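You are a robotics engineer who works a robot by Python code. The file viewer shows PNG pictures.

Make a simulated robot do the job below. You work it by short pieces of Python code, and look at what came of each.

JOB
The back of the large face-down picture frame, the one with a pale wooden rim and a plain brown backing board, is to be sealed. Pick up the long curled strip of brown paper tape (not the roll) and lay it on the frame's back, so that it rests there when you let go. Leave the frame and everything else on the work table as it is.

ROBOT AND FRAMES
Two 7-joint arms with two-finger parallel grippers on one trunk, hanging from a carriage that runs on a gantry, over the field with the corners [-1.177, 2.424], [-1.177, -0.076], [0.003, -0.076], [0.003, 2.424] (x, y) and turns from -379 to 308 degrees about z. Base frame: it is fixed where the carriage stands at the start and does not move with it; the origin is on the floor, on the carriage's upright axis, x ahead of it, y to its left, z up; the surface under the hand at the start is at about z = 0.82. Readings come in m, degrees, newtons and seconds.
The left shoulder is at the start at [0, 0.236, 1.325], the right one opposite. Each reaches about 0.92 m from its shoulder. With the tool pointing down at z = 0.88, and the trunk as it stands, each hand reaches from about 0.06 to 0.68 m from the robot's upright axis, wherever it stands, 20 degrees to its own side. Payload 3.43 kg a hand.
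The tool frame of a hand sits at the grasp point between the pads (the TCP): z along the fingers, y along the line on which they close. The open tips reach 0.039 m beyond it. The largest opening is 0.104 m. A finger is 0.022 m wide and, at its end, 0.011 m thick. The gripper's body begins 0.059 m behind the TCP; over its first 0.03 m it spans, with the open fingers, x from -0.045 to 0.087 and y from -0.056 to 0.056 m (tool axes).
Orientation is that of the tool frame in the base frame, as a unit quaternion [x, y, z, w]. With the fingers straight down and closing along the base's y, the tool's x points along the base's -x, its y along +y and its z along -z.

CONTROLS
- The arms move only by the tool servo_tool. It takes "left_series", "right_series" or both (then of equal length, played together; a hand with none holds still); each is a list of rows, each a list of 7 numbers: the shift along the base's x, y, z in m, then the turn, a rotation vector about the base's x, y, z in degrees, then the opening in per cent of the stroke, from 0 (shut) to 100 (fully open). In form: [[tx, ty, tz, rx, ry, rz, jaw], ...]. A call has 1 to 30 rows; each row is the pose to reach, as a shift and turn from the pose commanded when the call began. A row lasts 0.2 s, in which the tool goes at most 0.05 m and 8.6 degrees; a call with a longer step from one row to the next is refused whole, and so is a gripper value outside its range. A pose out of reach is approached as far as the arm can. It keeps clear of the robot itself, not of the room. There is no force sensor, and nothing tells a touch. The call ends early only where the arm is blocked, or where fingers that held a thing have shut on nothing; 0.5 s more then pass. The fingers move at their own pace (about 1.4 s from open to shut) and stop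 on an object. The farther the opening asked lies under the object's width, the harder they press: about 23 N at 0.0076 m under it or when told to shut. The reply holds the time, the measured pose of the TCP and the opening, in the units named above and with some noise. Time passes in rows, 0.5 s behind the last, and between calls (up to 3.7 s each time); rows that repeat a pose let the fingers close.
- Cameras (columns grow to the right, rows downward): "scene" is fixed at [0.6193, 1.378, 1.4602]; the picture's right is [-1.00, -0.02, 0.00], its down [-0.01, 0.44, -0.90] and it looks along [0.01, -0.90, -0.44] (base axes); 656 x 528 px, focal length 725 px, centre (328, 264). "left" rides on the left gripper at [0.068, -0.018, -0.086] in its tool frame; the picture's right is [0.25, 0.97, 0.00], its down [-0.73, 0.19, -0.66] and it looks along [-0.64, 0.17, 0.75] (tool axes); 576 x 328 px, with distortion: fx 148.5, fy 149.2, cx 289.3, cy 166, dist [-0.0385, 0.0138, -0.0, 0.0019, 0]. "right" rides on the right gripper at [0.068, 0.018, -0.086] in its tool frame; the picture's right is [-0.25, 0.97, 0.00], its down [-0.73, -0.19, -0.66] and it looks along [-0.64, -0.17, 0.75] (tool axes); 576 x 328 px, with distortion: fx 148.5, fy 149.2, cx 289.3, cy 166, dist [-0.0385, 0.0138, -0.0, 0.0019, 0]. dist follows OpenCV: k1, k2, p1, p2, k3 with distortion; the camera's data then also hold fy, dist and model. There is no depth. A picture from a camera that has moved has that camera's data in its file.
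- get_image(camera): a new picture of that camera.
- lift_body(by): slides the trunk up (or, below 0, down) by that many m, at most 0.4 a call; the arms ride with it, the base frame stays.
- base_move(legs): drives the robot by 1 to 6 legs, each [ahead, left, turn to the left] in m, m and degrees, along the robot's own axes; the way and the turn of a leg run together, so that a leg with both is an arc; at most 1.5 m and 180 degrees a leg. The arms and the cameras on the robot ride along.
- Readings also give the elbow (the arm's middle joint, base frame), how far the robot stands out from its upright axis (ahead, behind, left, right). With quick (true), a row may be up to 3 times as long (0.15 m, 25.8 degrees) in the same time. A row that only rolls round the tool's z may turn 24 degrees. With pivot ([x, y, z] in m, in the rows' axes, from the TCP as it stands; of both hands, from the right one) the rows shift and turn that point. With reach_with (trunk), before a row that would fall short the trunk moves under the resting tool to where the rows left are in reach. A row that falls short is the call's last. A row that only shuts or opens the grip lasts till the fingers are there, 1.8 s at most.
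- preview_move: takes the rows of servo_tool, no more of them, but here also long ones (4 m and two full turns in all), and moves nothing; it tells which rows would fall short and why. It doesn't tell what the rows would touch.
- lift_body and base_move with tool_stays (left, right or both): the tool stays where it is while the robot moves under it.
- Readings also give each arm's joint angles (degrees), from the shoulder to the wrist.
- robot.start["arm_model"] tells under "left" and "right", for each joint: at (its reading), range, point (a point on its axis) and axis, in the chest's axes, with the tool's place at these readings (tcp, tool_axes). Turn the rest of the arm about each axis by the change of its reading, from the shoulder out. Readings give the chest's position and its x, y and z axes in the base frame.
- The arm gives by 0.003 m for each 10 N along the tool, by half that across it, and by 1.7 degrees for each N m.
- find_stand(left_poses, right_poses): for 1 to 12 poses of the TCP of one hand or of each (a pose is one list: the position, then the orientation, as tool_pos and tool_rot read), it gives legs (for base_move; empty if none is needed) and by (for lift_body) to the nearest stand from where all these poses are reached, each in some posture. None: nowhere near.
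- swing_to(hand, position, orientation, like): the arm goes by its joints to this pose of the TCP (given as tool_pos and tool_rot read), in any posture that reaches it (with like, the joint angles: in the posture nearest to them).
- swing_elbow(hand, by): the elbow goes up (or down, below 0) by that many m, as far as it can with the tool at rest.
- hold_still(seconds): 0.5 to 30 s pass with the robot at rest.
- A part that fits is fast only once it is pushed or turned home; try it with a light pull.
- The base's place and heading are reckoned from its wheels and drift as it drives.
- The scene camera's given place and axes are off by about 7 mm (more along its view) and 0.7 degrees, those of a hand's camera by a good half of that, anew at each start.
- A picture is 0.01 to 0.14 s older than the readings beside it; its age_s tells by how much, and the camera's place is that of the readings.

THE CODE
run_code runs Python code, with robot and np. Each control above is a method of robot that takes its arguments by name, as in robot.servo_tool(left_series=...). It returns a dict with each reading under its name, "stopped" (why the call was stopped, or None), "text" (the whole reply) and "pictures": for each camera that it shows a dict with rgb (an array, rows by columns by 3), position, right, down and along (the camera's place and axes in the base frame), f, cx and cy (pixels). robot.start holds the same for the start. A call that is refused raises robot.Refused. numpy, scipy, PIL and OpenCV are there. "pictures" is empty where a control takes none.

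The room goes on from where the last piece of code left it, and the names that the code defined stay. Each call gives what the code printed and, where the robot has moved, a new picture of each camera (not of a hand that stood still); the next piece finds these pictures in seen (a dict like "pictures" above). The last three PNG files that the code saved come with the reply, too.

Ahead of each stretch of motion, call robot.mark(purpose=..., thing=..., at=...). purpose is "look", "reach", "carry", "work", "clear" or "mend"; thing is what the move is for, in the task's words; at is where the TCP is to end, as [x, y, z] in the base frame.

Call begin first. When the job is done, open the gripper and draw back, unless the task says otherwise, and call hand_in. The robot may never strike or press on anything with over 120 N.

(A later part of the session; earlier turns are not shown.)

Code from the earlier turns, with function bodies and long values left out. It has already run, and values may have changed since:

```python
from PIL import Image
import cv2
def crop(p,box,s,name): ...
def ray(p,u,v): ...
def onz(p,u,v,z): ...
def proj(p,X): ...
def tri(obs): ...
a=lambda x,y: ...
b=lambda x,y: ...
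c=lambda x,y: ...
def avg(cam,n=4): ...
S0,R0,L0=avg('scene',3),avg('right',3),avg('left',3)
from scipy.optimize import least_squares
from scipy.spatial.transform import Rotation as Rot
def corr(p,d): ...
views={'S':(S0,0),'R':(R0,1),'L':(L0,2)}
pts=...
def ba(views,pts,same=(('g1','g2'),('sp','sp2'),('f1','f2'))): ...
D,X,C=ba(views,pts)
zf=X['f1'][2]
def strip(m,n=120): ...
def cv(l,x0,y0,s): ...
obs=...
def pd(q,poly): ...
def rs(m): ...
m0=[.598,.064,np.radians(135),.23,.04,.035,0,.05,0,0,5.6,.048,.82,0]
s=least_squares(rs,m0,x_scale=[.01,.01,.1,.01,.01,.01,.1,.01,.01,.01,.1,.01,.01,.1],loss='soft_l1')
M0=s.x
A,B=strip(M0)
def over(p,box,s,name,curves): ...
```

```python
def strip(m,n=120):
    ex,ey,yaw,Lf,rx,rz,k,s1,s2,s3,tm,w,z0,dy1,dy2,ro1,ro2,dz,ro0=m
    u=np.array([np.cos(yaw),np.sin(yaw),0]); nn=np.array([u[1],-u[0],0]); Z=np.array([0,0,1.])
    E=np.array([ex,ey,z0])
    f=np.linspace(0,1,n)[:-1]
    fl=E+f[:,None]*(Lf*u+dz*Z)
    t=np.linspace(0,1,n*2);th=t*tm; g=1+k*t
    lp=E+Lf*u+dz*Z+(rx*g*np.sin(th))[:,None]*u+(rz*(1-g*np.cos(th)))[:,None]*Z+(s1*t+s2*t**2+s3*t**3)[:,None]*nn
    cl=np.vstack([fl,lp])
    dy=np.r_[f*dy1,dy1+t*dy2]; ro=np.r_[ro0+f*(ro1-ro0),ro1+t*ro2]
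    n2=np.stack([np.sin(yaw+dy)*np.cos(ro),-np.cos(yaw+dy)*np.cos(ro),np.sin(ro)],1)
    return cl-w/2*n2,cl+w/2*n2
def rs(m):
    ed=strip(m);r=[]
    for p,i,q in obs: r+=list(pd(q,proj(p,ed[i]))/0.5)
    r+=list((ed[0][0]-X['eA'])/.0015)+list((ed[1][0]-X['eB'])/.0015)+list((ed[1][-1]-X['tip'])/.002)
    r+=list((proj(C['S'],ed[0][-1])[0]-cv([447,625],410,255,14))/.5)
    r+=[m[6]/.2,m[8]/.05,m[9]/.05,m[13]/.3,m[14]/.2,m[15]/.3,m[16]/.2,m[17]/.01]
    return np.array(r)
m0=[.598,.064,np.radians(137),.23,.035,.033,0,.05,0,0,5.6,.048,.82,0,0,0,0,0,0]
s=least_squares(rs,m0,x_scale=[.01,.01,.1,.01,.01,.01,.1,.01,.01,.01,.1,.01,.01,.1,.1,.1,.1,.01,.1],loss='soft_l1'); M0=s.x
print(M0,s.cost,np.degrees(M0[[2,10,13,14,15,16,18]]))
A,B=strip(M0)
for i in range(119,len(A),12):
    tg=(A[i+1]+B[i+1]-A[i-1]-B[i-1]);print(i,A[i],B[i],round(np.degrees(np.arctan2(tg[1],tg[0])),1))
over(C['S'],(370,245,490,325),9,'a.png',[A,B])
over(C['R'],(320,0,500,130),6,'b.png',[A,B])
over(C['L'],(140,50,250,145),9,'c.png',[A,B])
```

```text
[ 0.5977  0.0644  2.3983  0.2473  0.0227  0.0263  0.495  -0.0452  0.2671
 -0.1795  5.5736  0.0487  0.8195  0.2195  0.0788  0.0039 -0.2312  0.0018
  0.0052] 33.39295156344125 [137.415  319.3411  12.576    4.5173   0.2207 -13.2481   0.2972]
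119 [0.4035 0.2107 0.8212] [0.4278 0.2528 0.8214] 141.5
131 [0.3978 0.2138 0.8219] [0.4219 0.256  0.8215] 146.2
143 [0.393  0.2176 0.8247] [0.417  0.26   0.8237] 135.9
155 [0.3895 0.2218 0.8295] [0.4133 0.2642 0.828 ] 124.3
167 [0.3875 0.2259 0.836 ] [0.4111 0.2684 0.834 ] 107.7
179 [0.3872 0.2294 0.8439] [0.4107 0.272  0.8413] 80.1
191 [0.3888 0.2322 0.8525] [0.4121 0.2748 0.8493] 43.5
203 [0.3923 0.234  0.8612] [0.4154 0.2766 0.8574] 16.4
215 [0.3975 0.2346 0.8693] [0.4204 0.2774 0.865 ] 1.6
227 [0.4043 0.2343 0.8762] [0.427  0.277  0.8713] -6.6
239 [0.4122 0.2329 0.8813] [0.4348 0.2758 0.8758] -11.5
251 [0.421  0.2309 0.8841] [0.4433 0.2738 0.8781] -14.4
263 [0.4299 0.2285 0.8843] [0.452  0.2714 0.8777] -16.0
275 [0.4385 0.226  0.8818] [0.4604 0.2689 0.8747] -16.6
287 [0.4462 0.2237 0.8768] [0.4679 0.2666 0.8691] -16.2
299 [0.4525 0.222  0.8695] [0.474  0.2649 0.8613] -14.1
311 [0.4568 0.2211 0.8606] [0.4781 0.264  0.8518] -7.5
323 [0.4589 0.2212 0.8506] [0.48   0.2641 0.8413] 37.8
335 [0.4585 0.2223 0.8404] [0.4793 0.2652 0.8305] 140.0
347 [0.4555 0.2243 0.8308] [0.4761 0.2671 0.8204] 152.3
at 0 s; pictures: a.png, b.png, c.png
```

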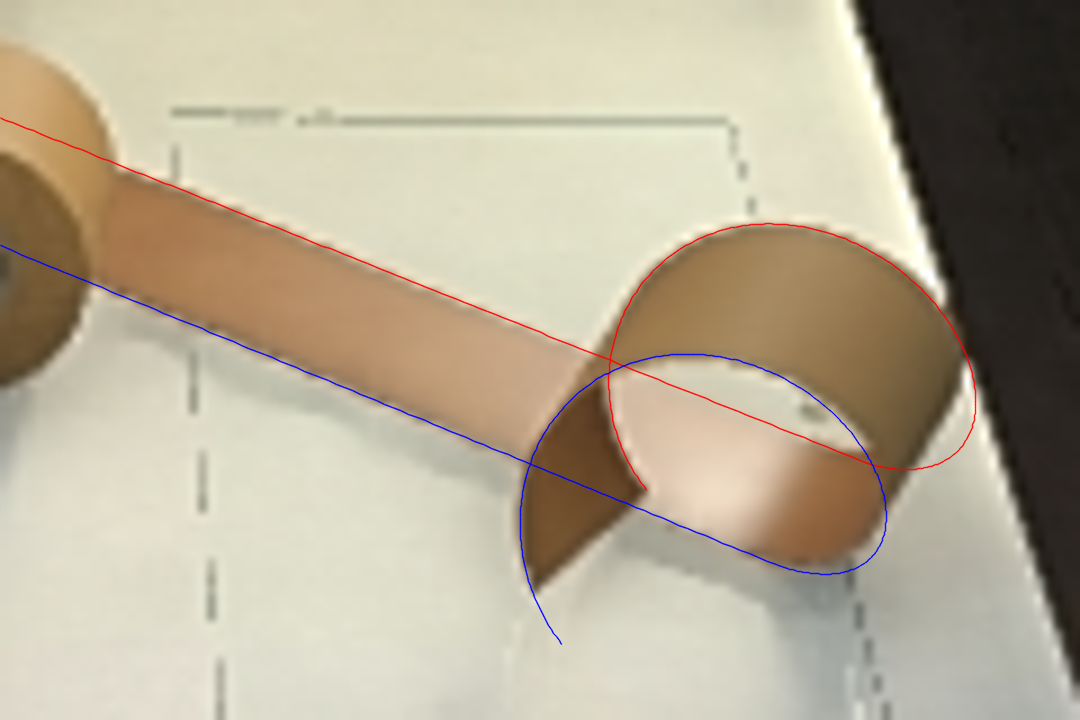

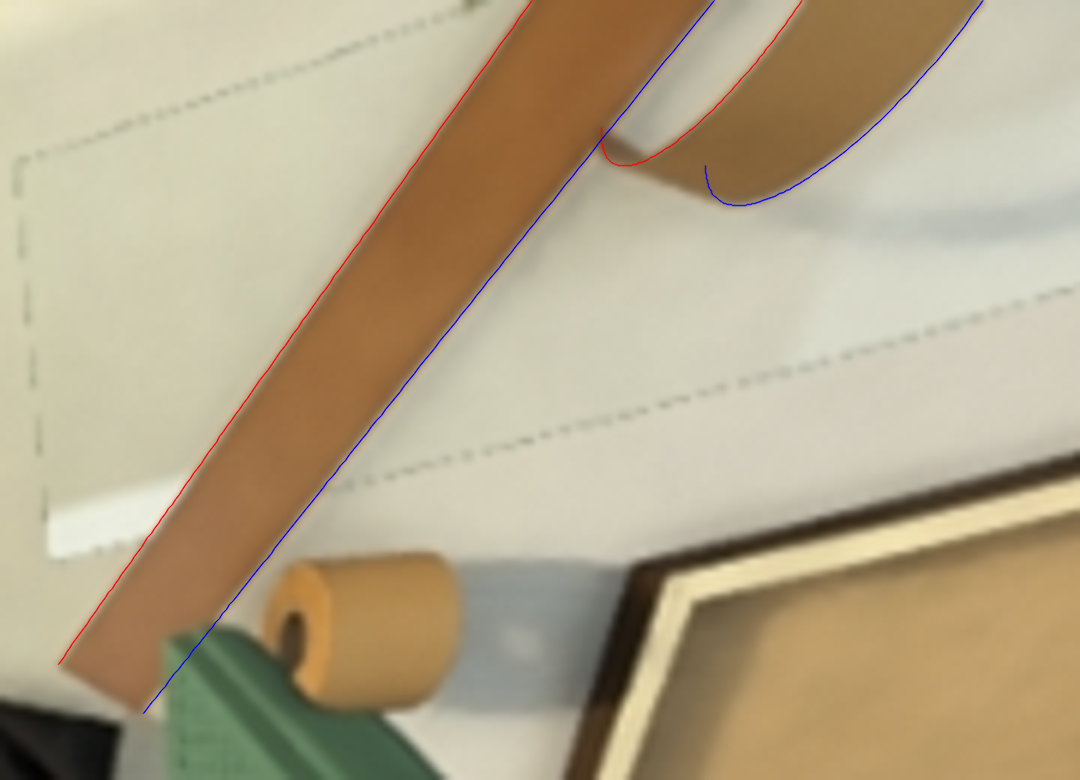

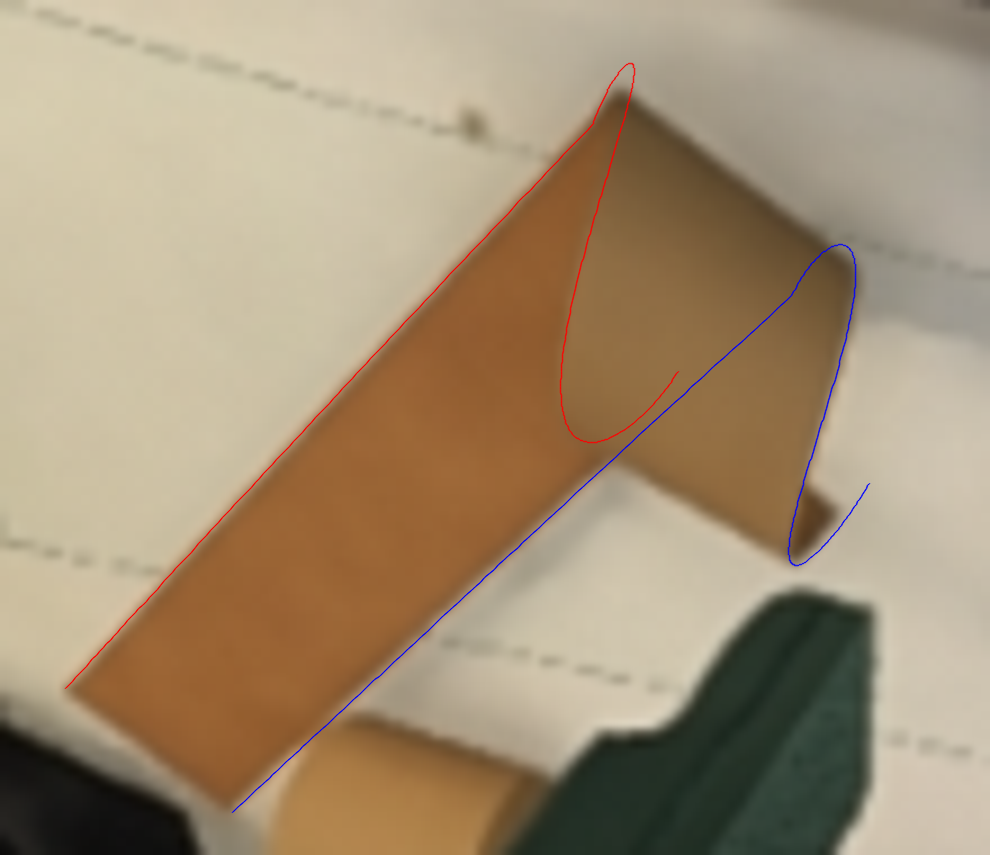

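```python
Rdown=Rot.from_quat([0,1,0,0])
def Ry(yaw): return Rot.from_euler('z',yaw,degrees=True)*Rdown
p0=np.array(robot.start['left_tool_pos']); r0=Rot.from_quat(robot.start['left_tool_rot'])
def row(p,R,j,pc=None,Rc=None):
    pc=p0 if pc is None else pc; Rc=r0 if Rc is None else Rc
    return [float(v) for v in [*(np.array(p)-pc),*(R*Rc.inv()).as_rotvec(degrees=True),j]]
G=np.array([.437,.251,.893])
rows=[row(G+[0,0,.08],Ry(-15),80),row(G,Ry(-15),80),row(G+[0,0,.11],Ry(-15),80),row([.70,.43,.98],Ry(27),80),row([.70,.43,.897],Ry(27),80)]
print(robot.preview_move(left_series=rows)['text'])
print(robot.find_stand(left_poses=[[*map(float,G),*map(float,Ry(-15).as_quat())],[.437,.251,1.0,*map(float,Ry(-15).as_quat())],[.70,.43,.897,*map(float,Ry(27).as_quat())],[.70,.43,.99,*map(float,Ry(27).as_quat())]])['text'])
print('roll',tri([(C['S'],320+262/6,220+325/6),(C['R'],300+470/5,525/5)]), onz(C['S'],320+268/6,220+412/6,.82))
print('cup',onz(C['S'],262,279,.82))
```

```text
left hand would fall short: row 4, 5 (row 4: the arm is stretched; short by 0.036 m and 4.0 degrees; no clear posture reaches the last pose from here; with reach_with the robot looks for a place from which the rows are in reach)
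legs: [[0.0, 0.15, 0.0], [0.0, 0.0, -60.0]]
by: 0.0
roll (array([0.5913, 0.1913, 0.854 ]), [np.float64(0.000388689765624194), np.float64(0.0003886897656241821)]) [0.589  0.1838 0.82  ]
cup [0.7849 0.1509 0.82  ]
at 0 s; pictures: scene
```

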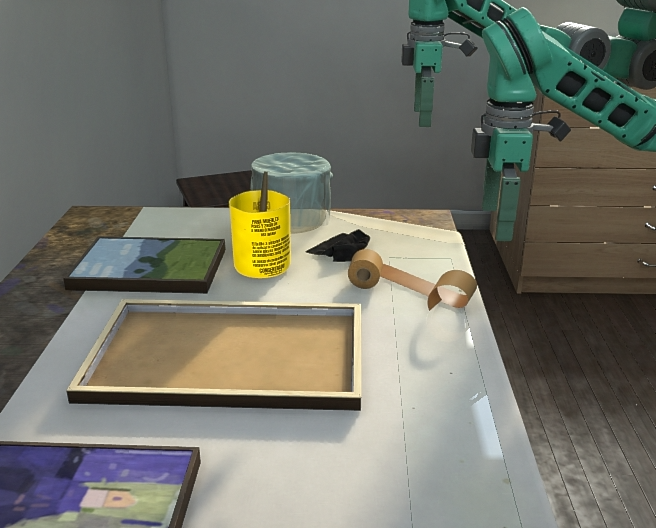

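```python
def RT(yaw,tilt): return Rot.from_euler('z',yaw,degrees=True)*Rot.from_euler('y',-tilt,degrees=True)*Rdown
print(RT(-15,25).as_matrix())
G=np.array([.437,.251,.887])
for tilt in (20,25,30):
    Rg=RT(-15,tilt); ap=Rg.apply([0,0,1])
    rows=[row(G-.08*ap,Rg,80),row(G,Rg,80),row(G+[0,0,.11],Rg,80),row([.58,.40,1.0],RT(10,tilt),80),row([.70,.43,.98],RT(27,tilt),80),row([.70,.43,.891],RT(27,tilt),80)]
    r=robot.preview_move(left_series=rows); print(tilt,r['text'])
```

```text
[[-0.8754  0.2588  0.4082]
 [ 0.2346  0.9659 -0.1094]
 [-0.4226  0.     -0.9063]]
20 every row is in reach
25 left hand would fall short: row 6 (row 6: joint 7 at its end (1 is at the shoulder); short by 0.006 m and 0.0 degrees; another posture of the arm reaches the last pose; with reach_with the robot looks for a place from which the rows are in reach)
30 left hand would fall short: row 6 (row 6: joint 7 at its end (1 is at the shoulder); short by 0.028 m and 0.0 degrees; another posture of the arm reaches the last pose; with reach_with the robot looks for a place from which the rows are in reach)
at 0 s; pictures: scene
```

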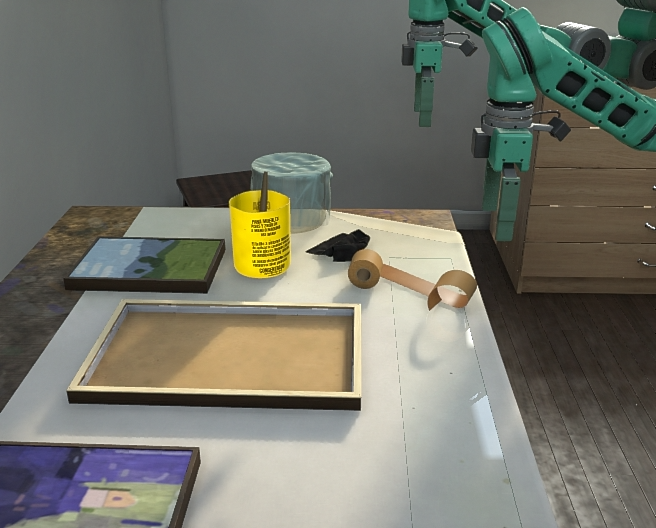

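```python
tilt=20
Rg=RT(-15,tilt); ap=Rg.apply([0,0,1])
for (x,y,yaw) in [(.70,.43,20),(.715,.43,20),(.69,.43,27),(.70,.43,27)]:
    Rp=RT(yaw,tilt); ap2=Rp.apply([0,0,1])
    rows=[row(G-.08*ap,Rg,80),row(G,Rg,80),row(G+[0,0,.12],Rg,80),row([.56,.41,1.02],RT(5,tilt),80),row([x,y,.98],Rp,80),row([x,y,.875],Rp,80),row(np.array([x,y,.89])-.15*ap2,Rp,80)]
    print(x,y,yaw,robot.preview_move(left_series=rows)['text'])
```

```text
0.7 0.43 20 every row is in reach
0.715 0.43 20 left hand would fall short: row 6 (row 6: the arm is stretched; short by 0.012 m and 0.0 degrees; another posture of the arm reaches the last pose; with reach_with the robot looks for a place from which the rows are in reach)
0.69 0.43 27 every row is in reach
0.7 0.43 27 left hand would fall short: row 6 (row 6: joint 7 at its end (1 is at the shoulder); short by 0.011 m and 0.0 degrees; another posture of the arm reaches the last pose; with reach_with the robot looks for a place from which the rows are in reach)
at 0 s; pictures: scene
```

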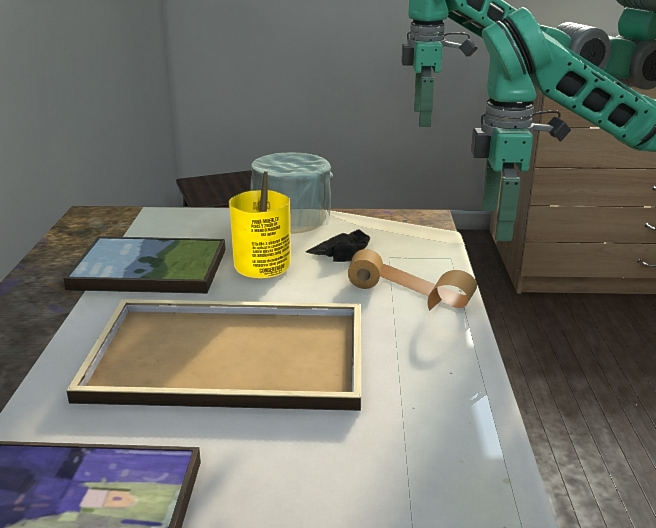

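```python
from scipy.spatial.transform import Slerp
def ease(n):
    t=np.arange(1,n+1)/n; return t*t*(3-2*t)
def bez(ps,s):
    ps=[np.array(p,float) for p in ps]
    while len(ps)>1: ps=[(1-s)*p+s*q for p,q in zip(ps[:-1],ps[1:])]
    return ps[0]
pc,Rc=p0.copy(),r0
pre=G-.075*ap
sl=Slerp([0,1],Rot.concatenate([Rc,Rg]))
rows=[row(bez([pc,pre-.06*ap,pre],s),sl(s),100-20*s,pc,Rc) for s in ease(9)]
print(np.linalg.norm(np.diff(np.array([[0]*7]+rows)[:,:3],axis=0),axis=1))
robot.mark(purpose='reach',thing='curled strip of brown paper tape',at=[float(v) for v in G])
r=robot.servo_tool(left_series=rows); print(r['text']); pc,Rc=pre.copy(),Rg
print(pre,Rg.as_quat())
```

```text
[0.009  0.0229 0.0302 0.0315 0.0285 0.0233 0.0174 0.0113 0.0041]
t: 2.4
left_tool_pos: [0.4138, 0.2583, 0.9579]
left_tool_rot: [0.126, 0.977, -0.022, 0.172]
left_grip_width: 0.0833
left_joint angles: [6.7, -35.2, 50.2, 98.4, 148.4, 116.3, 121.4]
left_elbow: [-0.0163, 0.234, 1.0464]
right_tool_pos: [0.4737, -0.0376, 1.1247]
right_tool_rot: [0.0, 1.0, 0.0, 0.0]
right_grip_width: 0.1042
right_joint angles: [-22.7, 0.7, 88.0, 29.3, 105.7, 164.0, 128.3]
right_elbow: [0.1534, -0.1728, 1.1967]
left joints allow a turn about the tool's z of: [300.0, -50.0]
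trunk travel left (down, up): [-0.338, 0.302]
robot x, y, heading: [-0.0003, -0.0028, 0.2]
stands out: [0.538, 0.171, 0.338, 0.329]
chest position: [-0.0002, 0.0002, 1.3234]
chest axes: [[1.0, 0.0, 0.0], [0.0, 1.0, 0.0], [0.0, 0.0, 1.0]]
[0.4122 0.2576 0.9575] [ 0.1285  0.9764 -0.0227  0.1722]
at 2 s; pictures: scene, left
```

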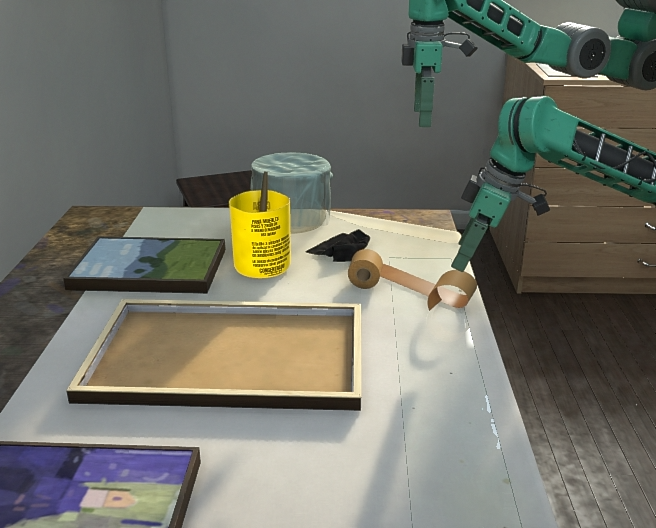

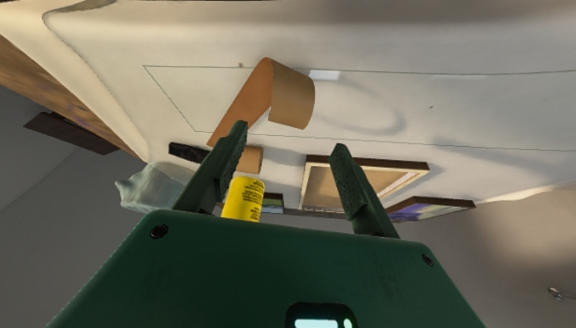

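```python
L1=avg('left',2); S1=avg('scene',2)
CL1=corr(L1,D[2]); CS1=corr(S1,D[0])
def fing(p,R,w):
    out=[]
    for sg in (-1,1):
        out.append(np.array(p)+R.apply([[.011,sg*w/2,-.02],[.011,sg*w/2,.039],[-.011,sg*w/2,.039],[-.011,sg*w/2,-.02]]))
    return out
pm=np.array(r['left_tool_pos']);Rm=Rot.from_quat(r['left_tool_rot'])
over(CL1,(195,45,375,185),7,'a.png',[A,B]+fing(pm,Rm,.0833))
over(CS1,(400,200,520,325),8,'b.png',[A,B]+fing(pm,Rm,.0833))
crop(L1,(130,45,450,185),4,'c.png')
for n in X: print(n,(proj(CL1,X[n])[0]-[130,45])*4)
```

```text
g1 [59.083 79.651]
g2 [265.2262 341.773 ]
sp [446.4741  82.49  ]
sp2 [1201.6262  245.3612]
f1 [704.5521 465.4518]
f2 [1196.5707  497.7217]
eA [306.927  394.4989]
eB [384.0116 430.1513]
tc [-1493.0378  -315.1915]
tip [688.2409 260.3445]
at 2 s; pictures: a.png, b.png, c.png
```

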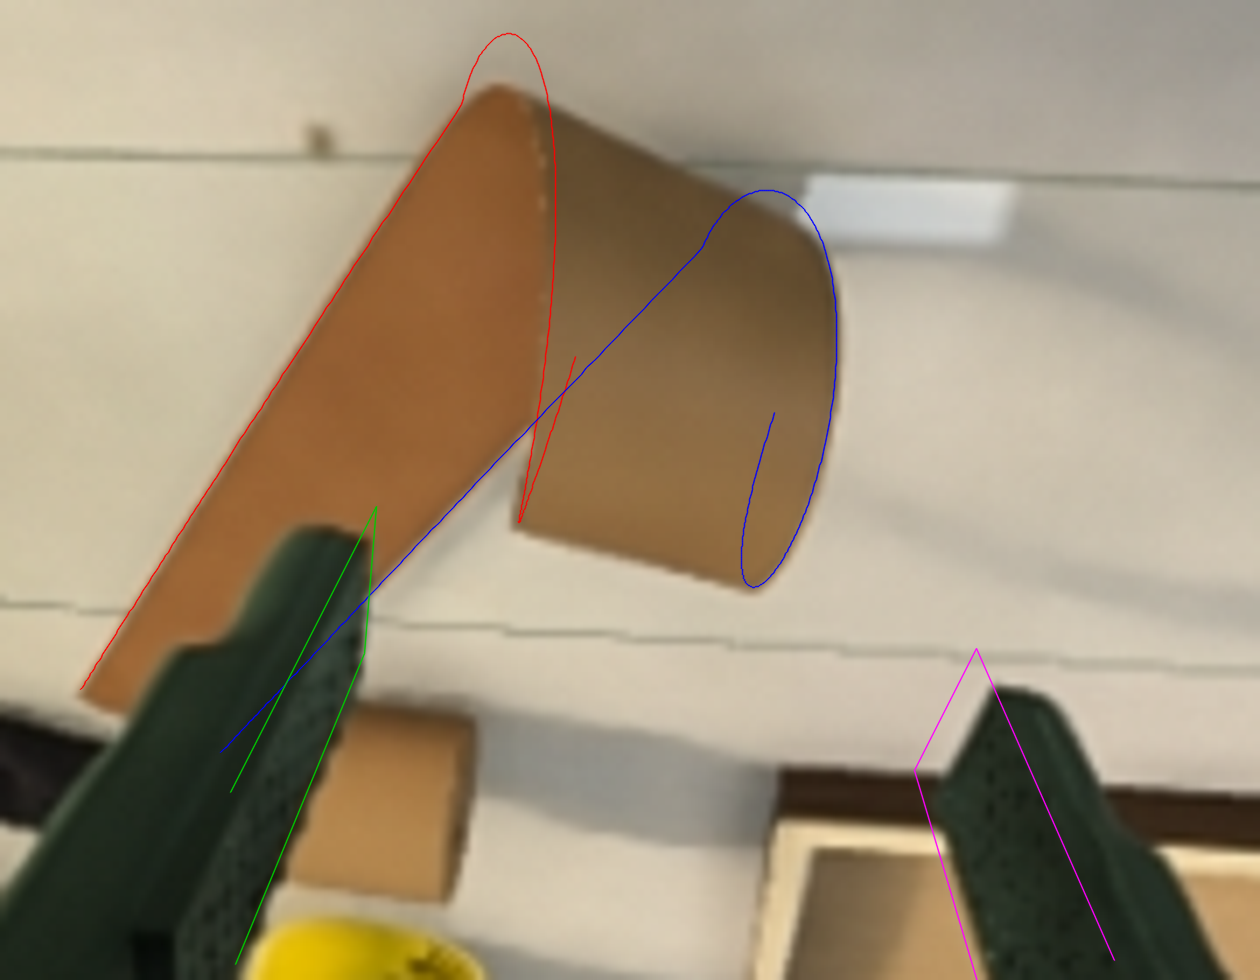

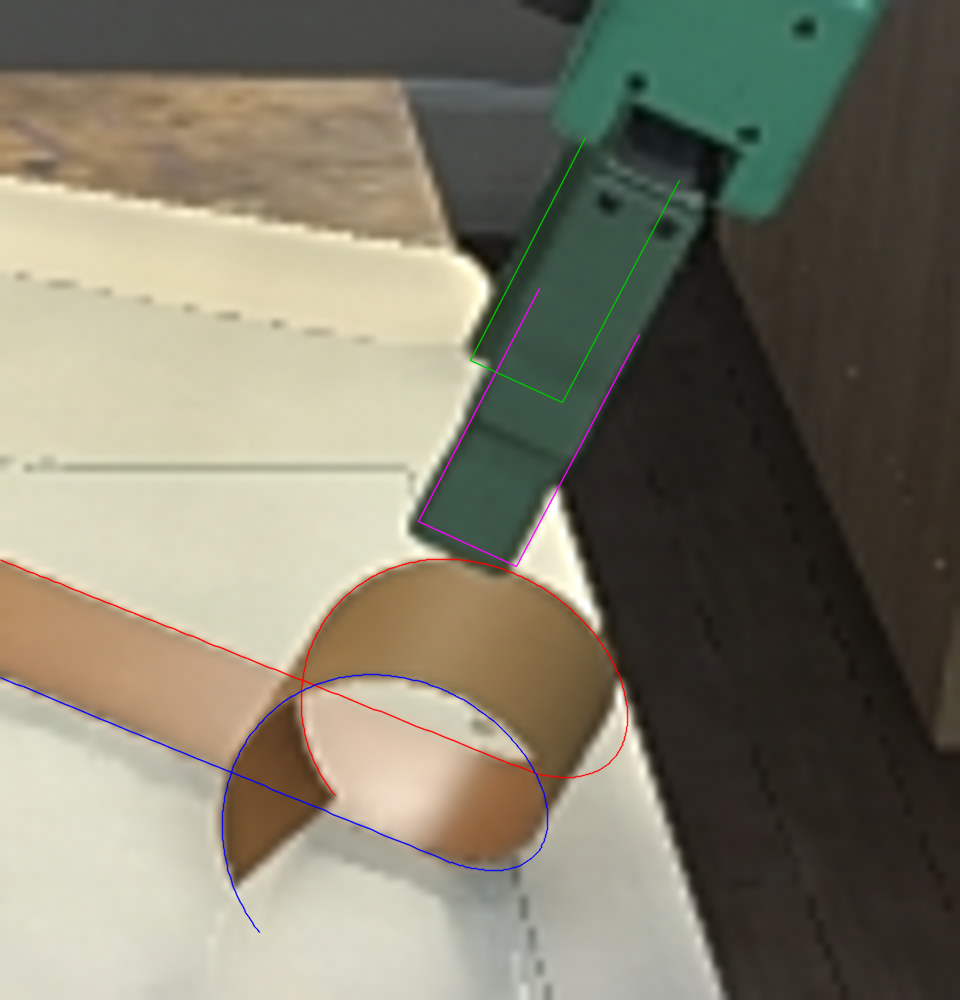

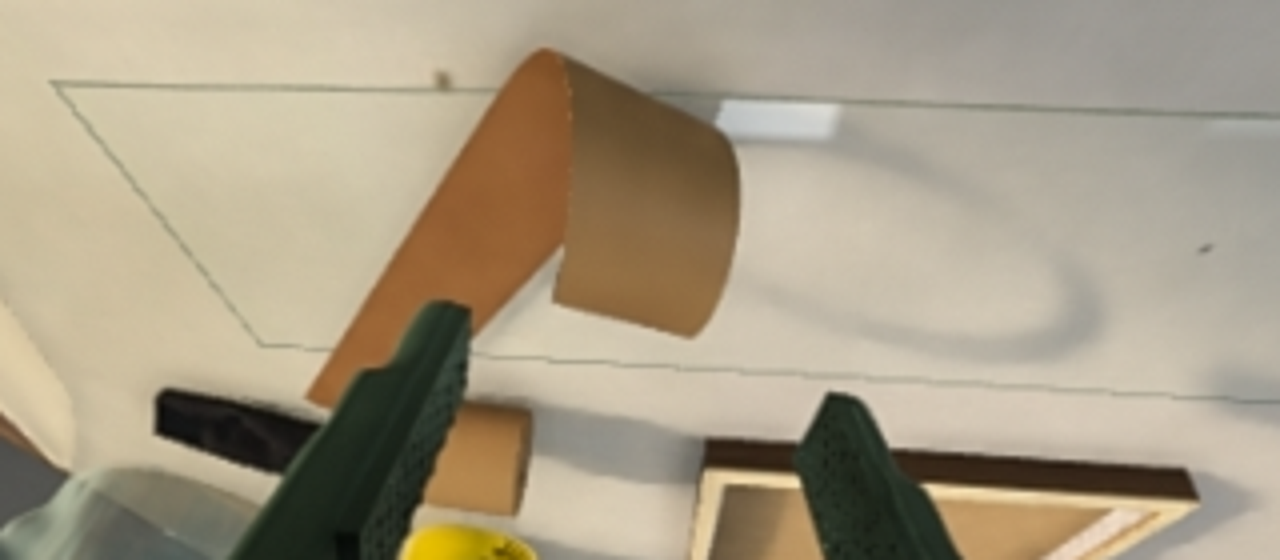

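```python
G=np.array([.4365,.2503,.886])
rows=[row(bez([pc,G],s),Rg,80-8*s,pc,Rc) for s in ease(6)]
rows+=[row(G,Rg,41,pc,Rc)]
robot.mark(purpose='reach',thing='curled strip of brown paper tape',at=[float(v) for v in G])
r=robot.servo_tool(left_series=rows); print(r['text']); pc,Rc=G.copy(),Rg
L2=avg('left',2); S2=avg('scene',2)
over(corr(L2,D[2]),(175,65,395,235),5,'a.png',[A,B])
over(corr(S2,D[0]),(340,220,510,325),7,'b.png',[A,B])
```

```text
t: 5.5
left_tool_pos: [0.4372, 0.251, 0.8857]
left_tool_rot: [0.127, 0.977, -0.021, 0.172]
left_grip_width: 0.0395
left_joint angles: [5.2, -29.7, 42.8, 90.4, 154.9, 102.1, 128.7]
left_elbow: [-0.0052, 0.2328, 1.0355]
right_tool_pos: [0.4736, -0.0375, 1.1247]
right_tool_rot: [0.0, 1.0, 0.0, 0.0]
right_grip_width: 0.1042
right_joint angles: [-22.7, 0.6, 87.6, 29.8, 105.9, 163.8, 128.6]
right_elbow: [0.1513, -0.17, 1.196]
left joints allow a turn about the tool's z of: [300.0, -40.0]
trunk travel left (down, up): [-0.338, 0.302]
robot x, y, heading: [-0.0003, -0.0028, 0.2]
stands out: [0.538, 0.155, 0.33, 0.329]
chest position: [-0.0008, -0.0001, 1.3248]
chest axes: [[1.0, 0.0, 0.0], [0.0, 1.0, 0.0], [0.0, 0.0, 1.0]]
at 6 s; pictures: scene, left, a.png, b.png
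```

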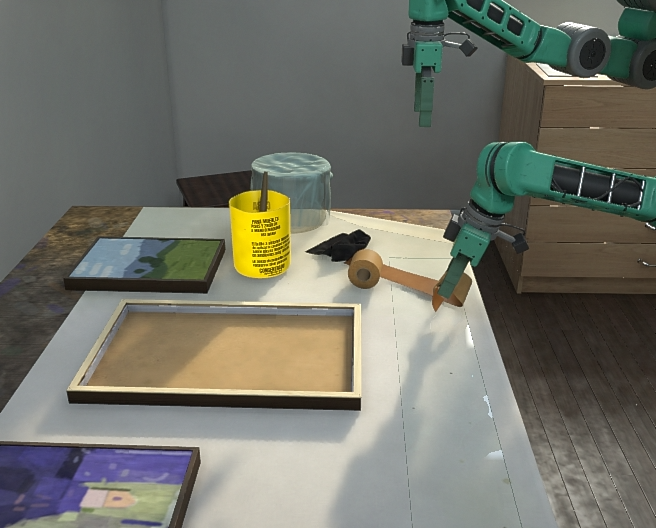

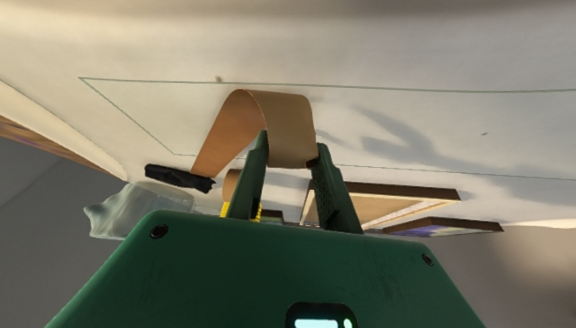

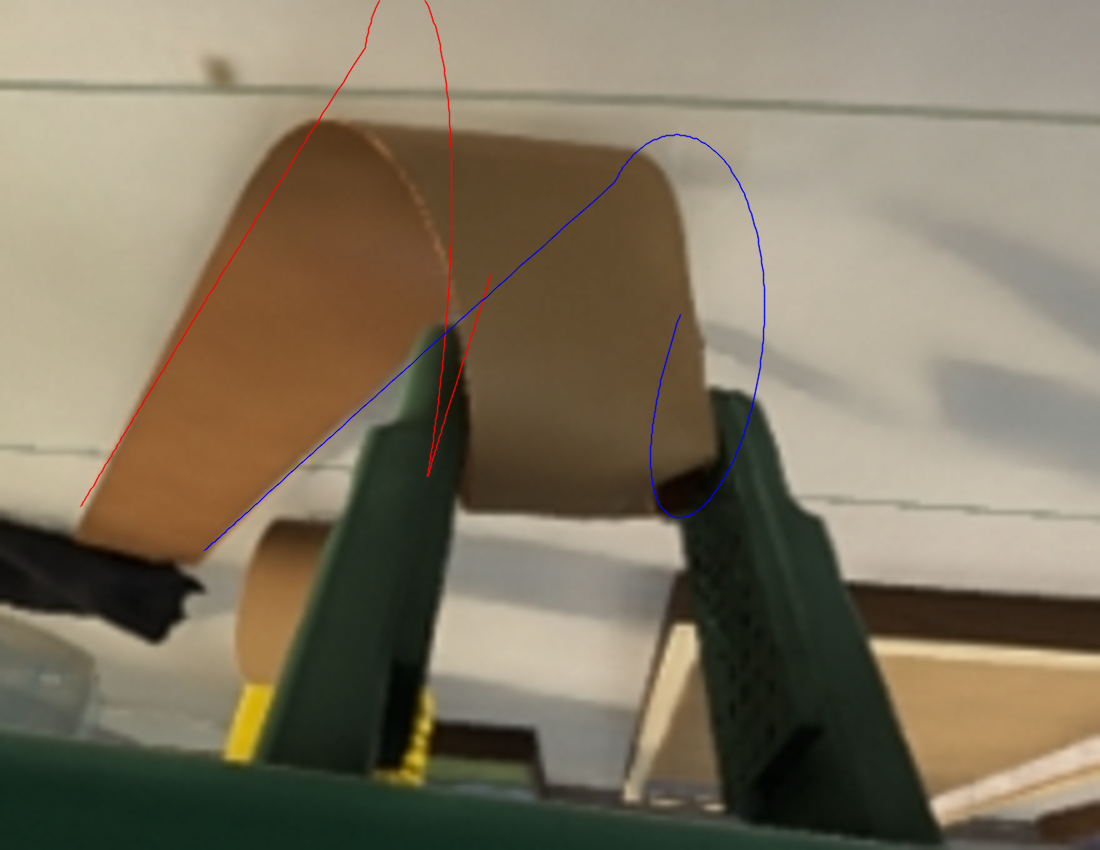

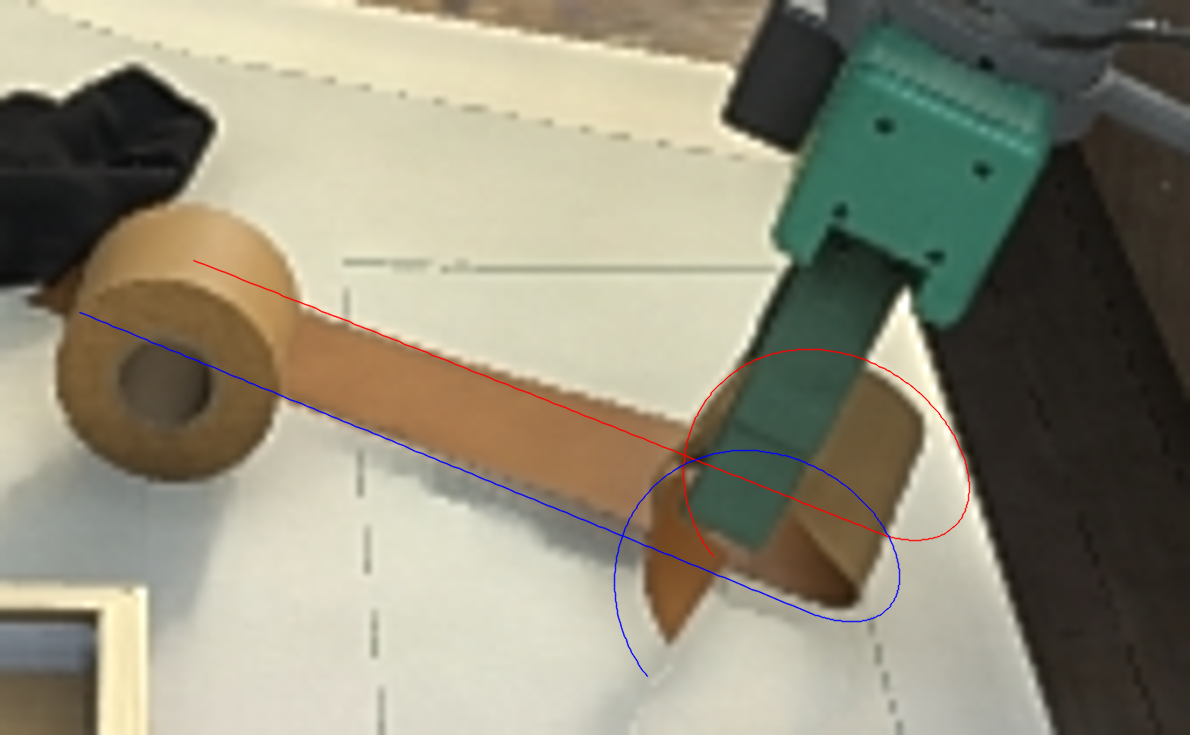

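```python
R2=avg('right',2)
crop(L2,(180,70,380,230),6,'a.png')
crop(S2,(410,245,490,325),13,'b.png')
crop(R2,(300,0,520,140),5,'c.png')
print(robot.get_image(camera='left')['text'])
```

```text
taken
at 6 s; pictures: a.png, b.png, c.png
```

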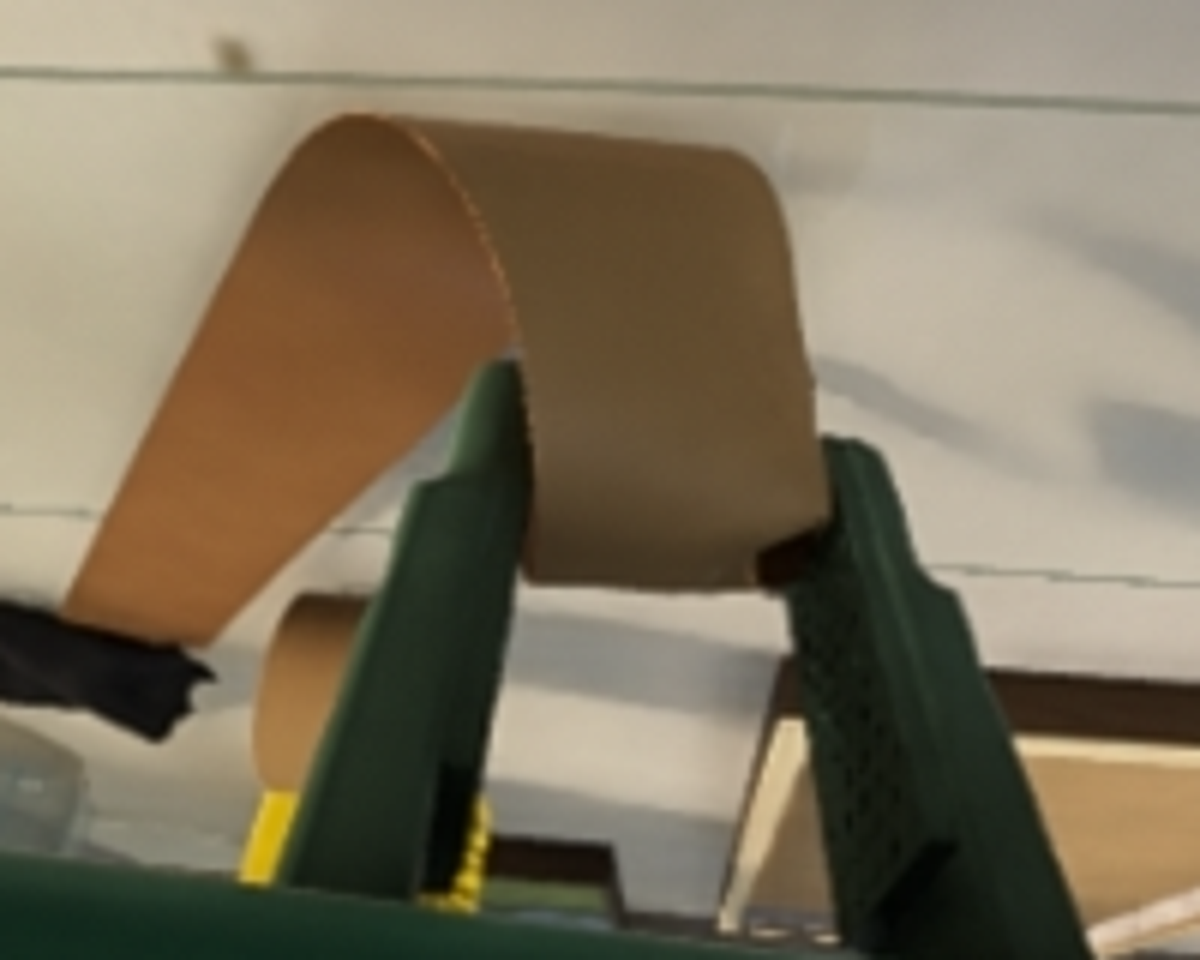

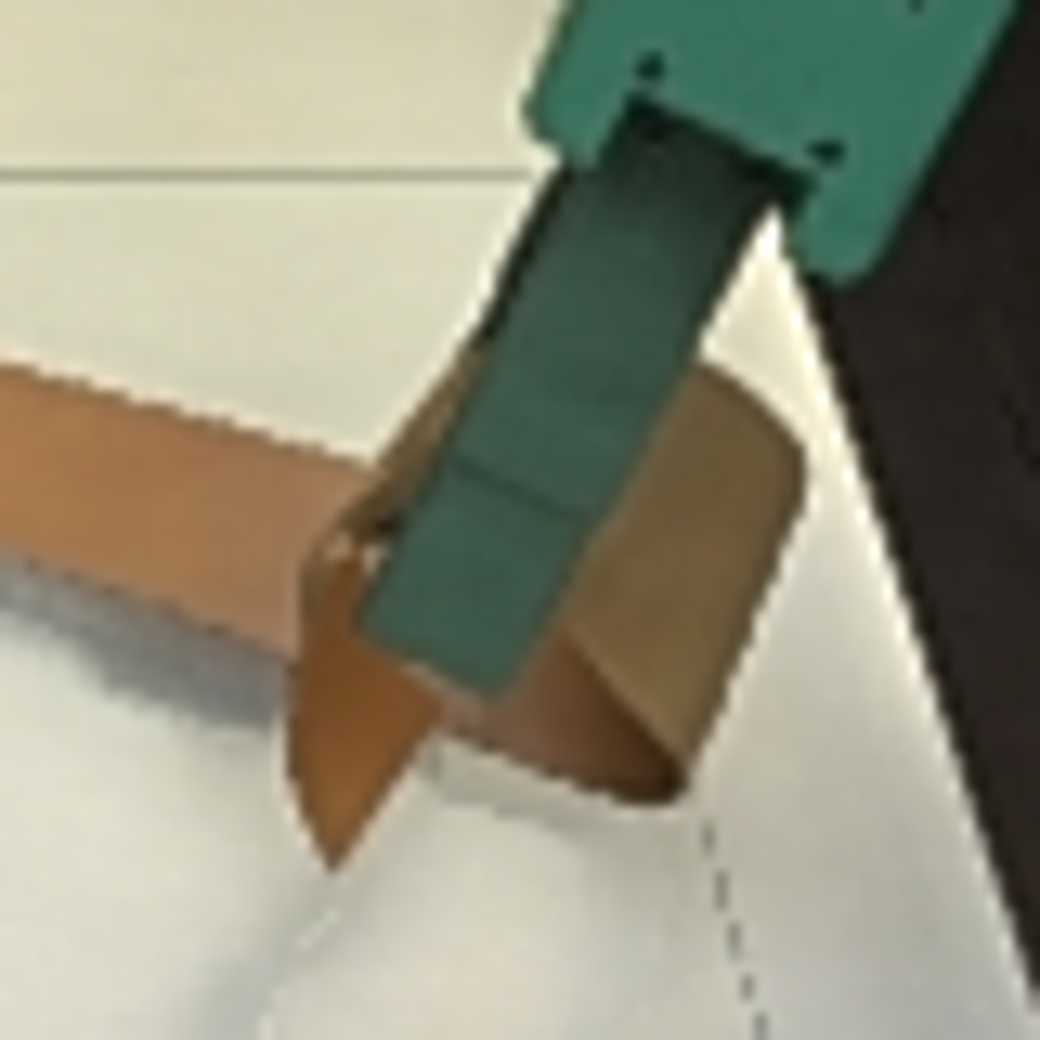

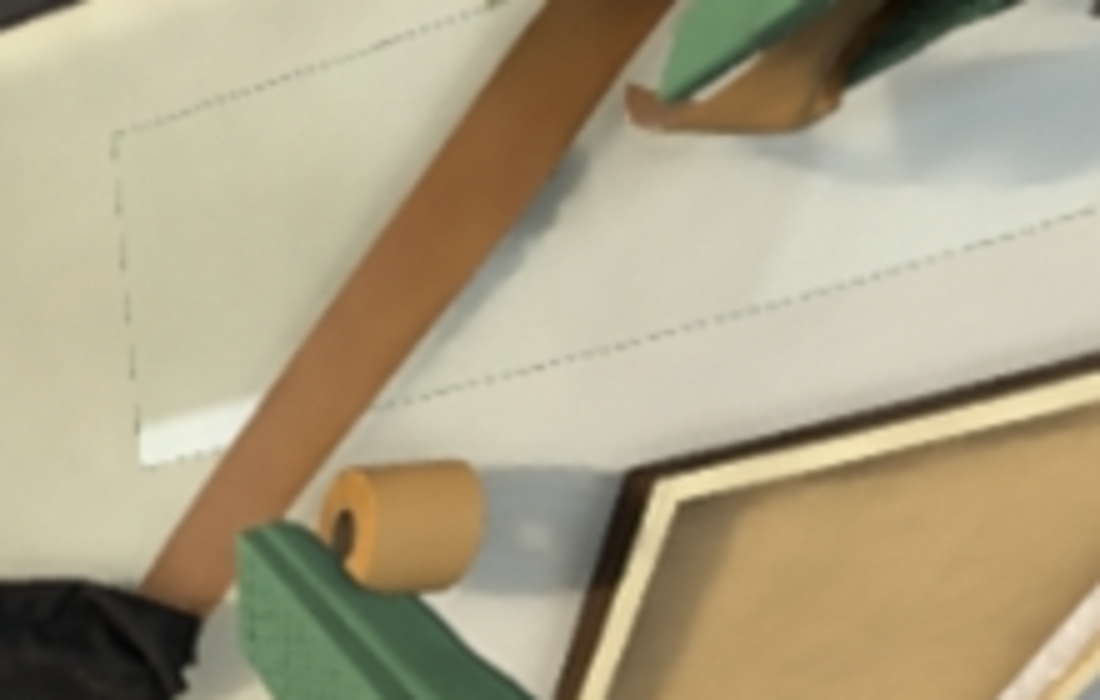

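```python
CL2=corr(L2,D[2]);CS2=corr(S2,D[0]);CR2=corr(R2,D[1])
pm=np.array(r['left_tool_pos']);Rm=Rot.from_quat(r['left_tool_rot'])
def ontool(p,u,v,y,pm,Rm):
    o,d=ray(p,u,v);o=Rm.inv().apply(o-pm);d=Rm.inv().apply(d)
    q=o+d*(y-o[1])/d[1]; return q,pm+Rm.apply(q)
for uv in [(830,520),(822,440),(812,380),(785,590),(950,845),(875,925)]: print('B',uv,*ontool(CL2,180+uv[0]/6,70+uv[1]/6,.022,pm,Rm))
for uv in [(570,630),(360,560),(330,540)]: print('B scene',uv,*ontool(CS2,410+uv[0]/13,245+uv[1]/13,.02,pm,Rm))
for uv in [(700,360),(475,345),(805,460)]: print('A scene',uv,*ontool(CS2,410+uv[0]/13,245+uv[1]/13,-.02,pm,Rm))
for uv in [(830,5),(760,55),(700,105),(630,90)]: print('A right',uv,*ontool(CR2,300+uv[0]/5,uv[1]/5,-.02,pm,Rm))
print('tail',onz(CL2,180+62/6,70+615/6,.82),onz(CL2,180+205/6,70+648/6,.82))
def cropg(p,box,s,name,g=.55):
    im=(255*(p['rgb']/255.)**g).astype(np.uint8); im=Image.fromarray(im).crop(box); im.resize((im.width*s,im.height*s),Image.LANCZOS).save(name)
cropg(L2,(245,115,345,190),12,'a.png')
cropg(R2,(410,0,520,45),11,'b.png',.7)
cropg(R2,(280,90,360,160),12,'c.png')
```

```text
B (830, 520) [0.0068 0.022  0.0093] [0.4397 0.2731 0.8747]
B (822, 440) [0.0098 0.022  0.0251] [0.4422 0.2725 0.8588]
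B (812, 380) [0.0113 0.022  0.0407] [0.446  0.2715 0.8437]
B (785, 590) [-0.0102  0.022   0.0134] [0.4565 0.2687 0.8767]
B (950, 845) [ 0.0137  0.022  -0.0455] [0.4153 0.2794 0.9239]
B (875, 925) [-0.002   0.022  -0.0449] [0.4299 0.2756 0.9286]
B scene (570, 630) [0.0137 0.02   0.022 ] [0.4372 0.2718 0.8604]
B scene (360, 560) [-0.0151  0.02    0.0259] [0.4646 0.2645 0.8665]
B scene (330, 540) [-0.0199  0.02    0.0251] [0.4687 0.2634 0.8689]
A scene (700, 360) [ 0.0157 -0.02   -0.0024] [0.417  0.2357 0.8826]
A scene (475, 345) [-0.012  -0.02    0.0098] [0.4462 0.2279 0.8805]
A scene (805, 460) [ 0.0344 -0.02    0.0045] [0.4023 0.2396 0.8696]
A right (830, 5) [-0.0119 -0.02   -0.0131] [0.4386 0.2299 0.9021]
A right (760, 55) [-0.0133 -0.02    0.0033] [0.4452 0.2282 0.8871]
A right (700, 105) [-0.017  -0.02    0.0193] [0.454  0.2259 0.8733]
A right (630, 90) [ 0.0021 -0.02    0.0527] [0.4476 0.2277 0.8354]
tail [0.6093 0.0272 0.82  ] [0.6296 0.0715 0.82  ]
at 6 s; pictures: a.png, b.png, c.png
```

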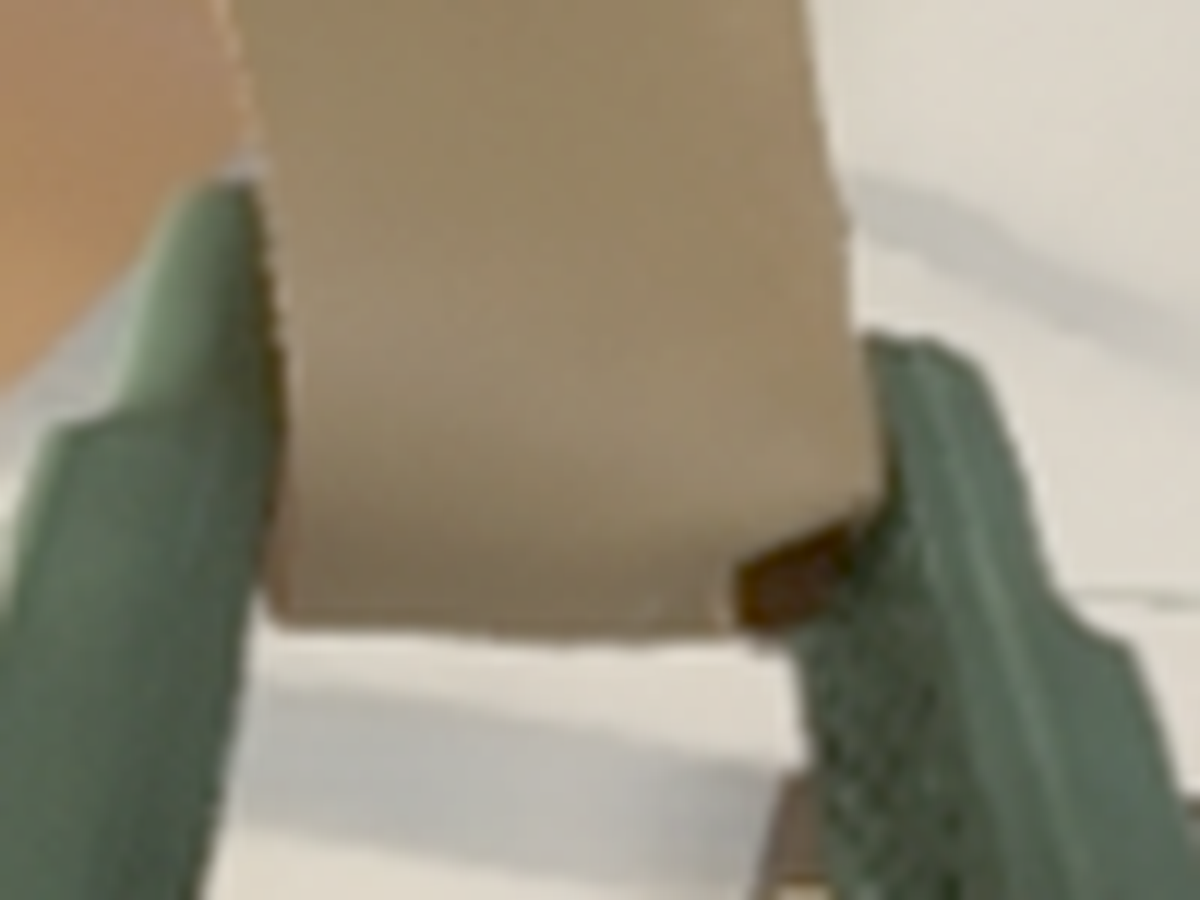

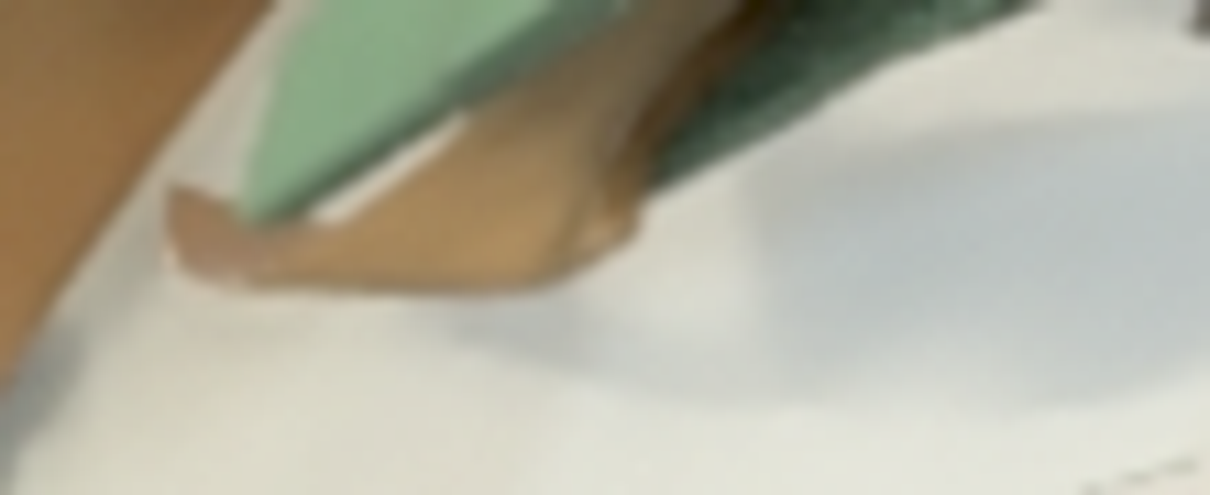

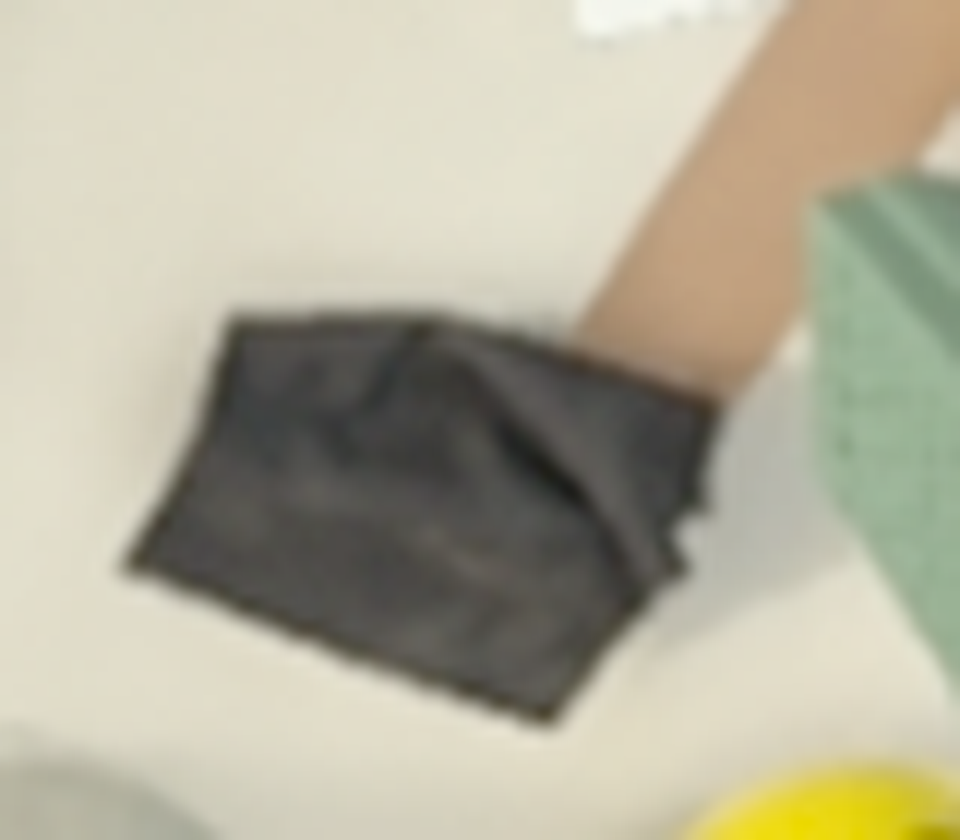

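```python
for t1,t2,xx in [(30,40,.78),(35,50,.80),(40,60,.83),(20,20,.73)]:
    W=[([.44,.20,1.03],-15,(20+t1)/2),([.45,.21,1.22],-15,t1),([.6,.38,1.23],5,(t1+t2)/2),([xx,.41,1.2],22,t2),([xx-.01,.41,1.1],22,t2-5 if t2>20 else 20),([.72,.42,.98],22,(t2+40)/3),([.69,.425,.89],22,20)]
    print(t1,t2,xx,robot.preview_move(left_series=[row(p,RT(y,t),41,pc,Rc) for p,y,t in W])['text'])
```

```text
30 40 0.78 every row is in reach
35 50 0.8 every row is in reach
40 60 0.83 left hand would fall short: row 4, 5, 6 (row 4: joint 7 at its end (1 is at the shoulder); short by 0.022 m and 2.0 degrees; another posture of the arm reaches the last pose; with reach_with the robot looks for a place from which the rows are in reach)
20 20 0.73 left hand would fall short: row 2 (row 2: joint 3, 6 at its end (1 is at the shoulder); short by 0.007 m and 0.0 degrees; another posture of the arm reaches the last pose; with reach_with the robot looks for a place from which the rows are in reach)
at 6 s; pictures: scene
```

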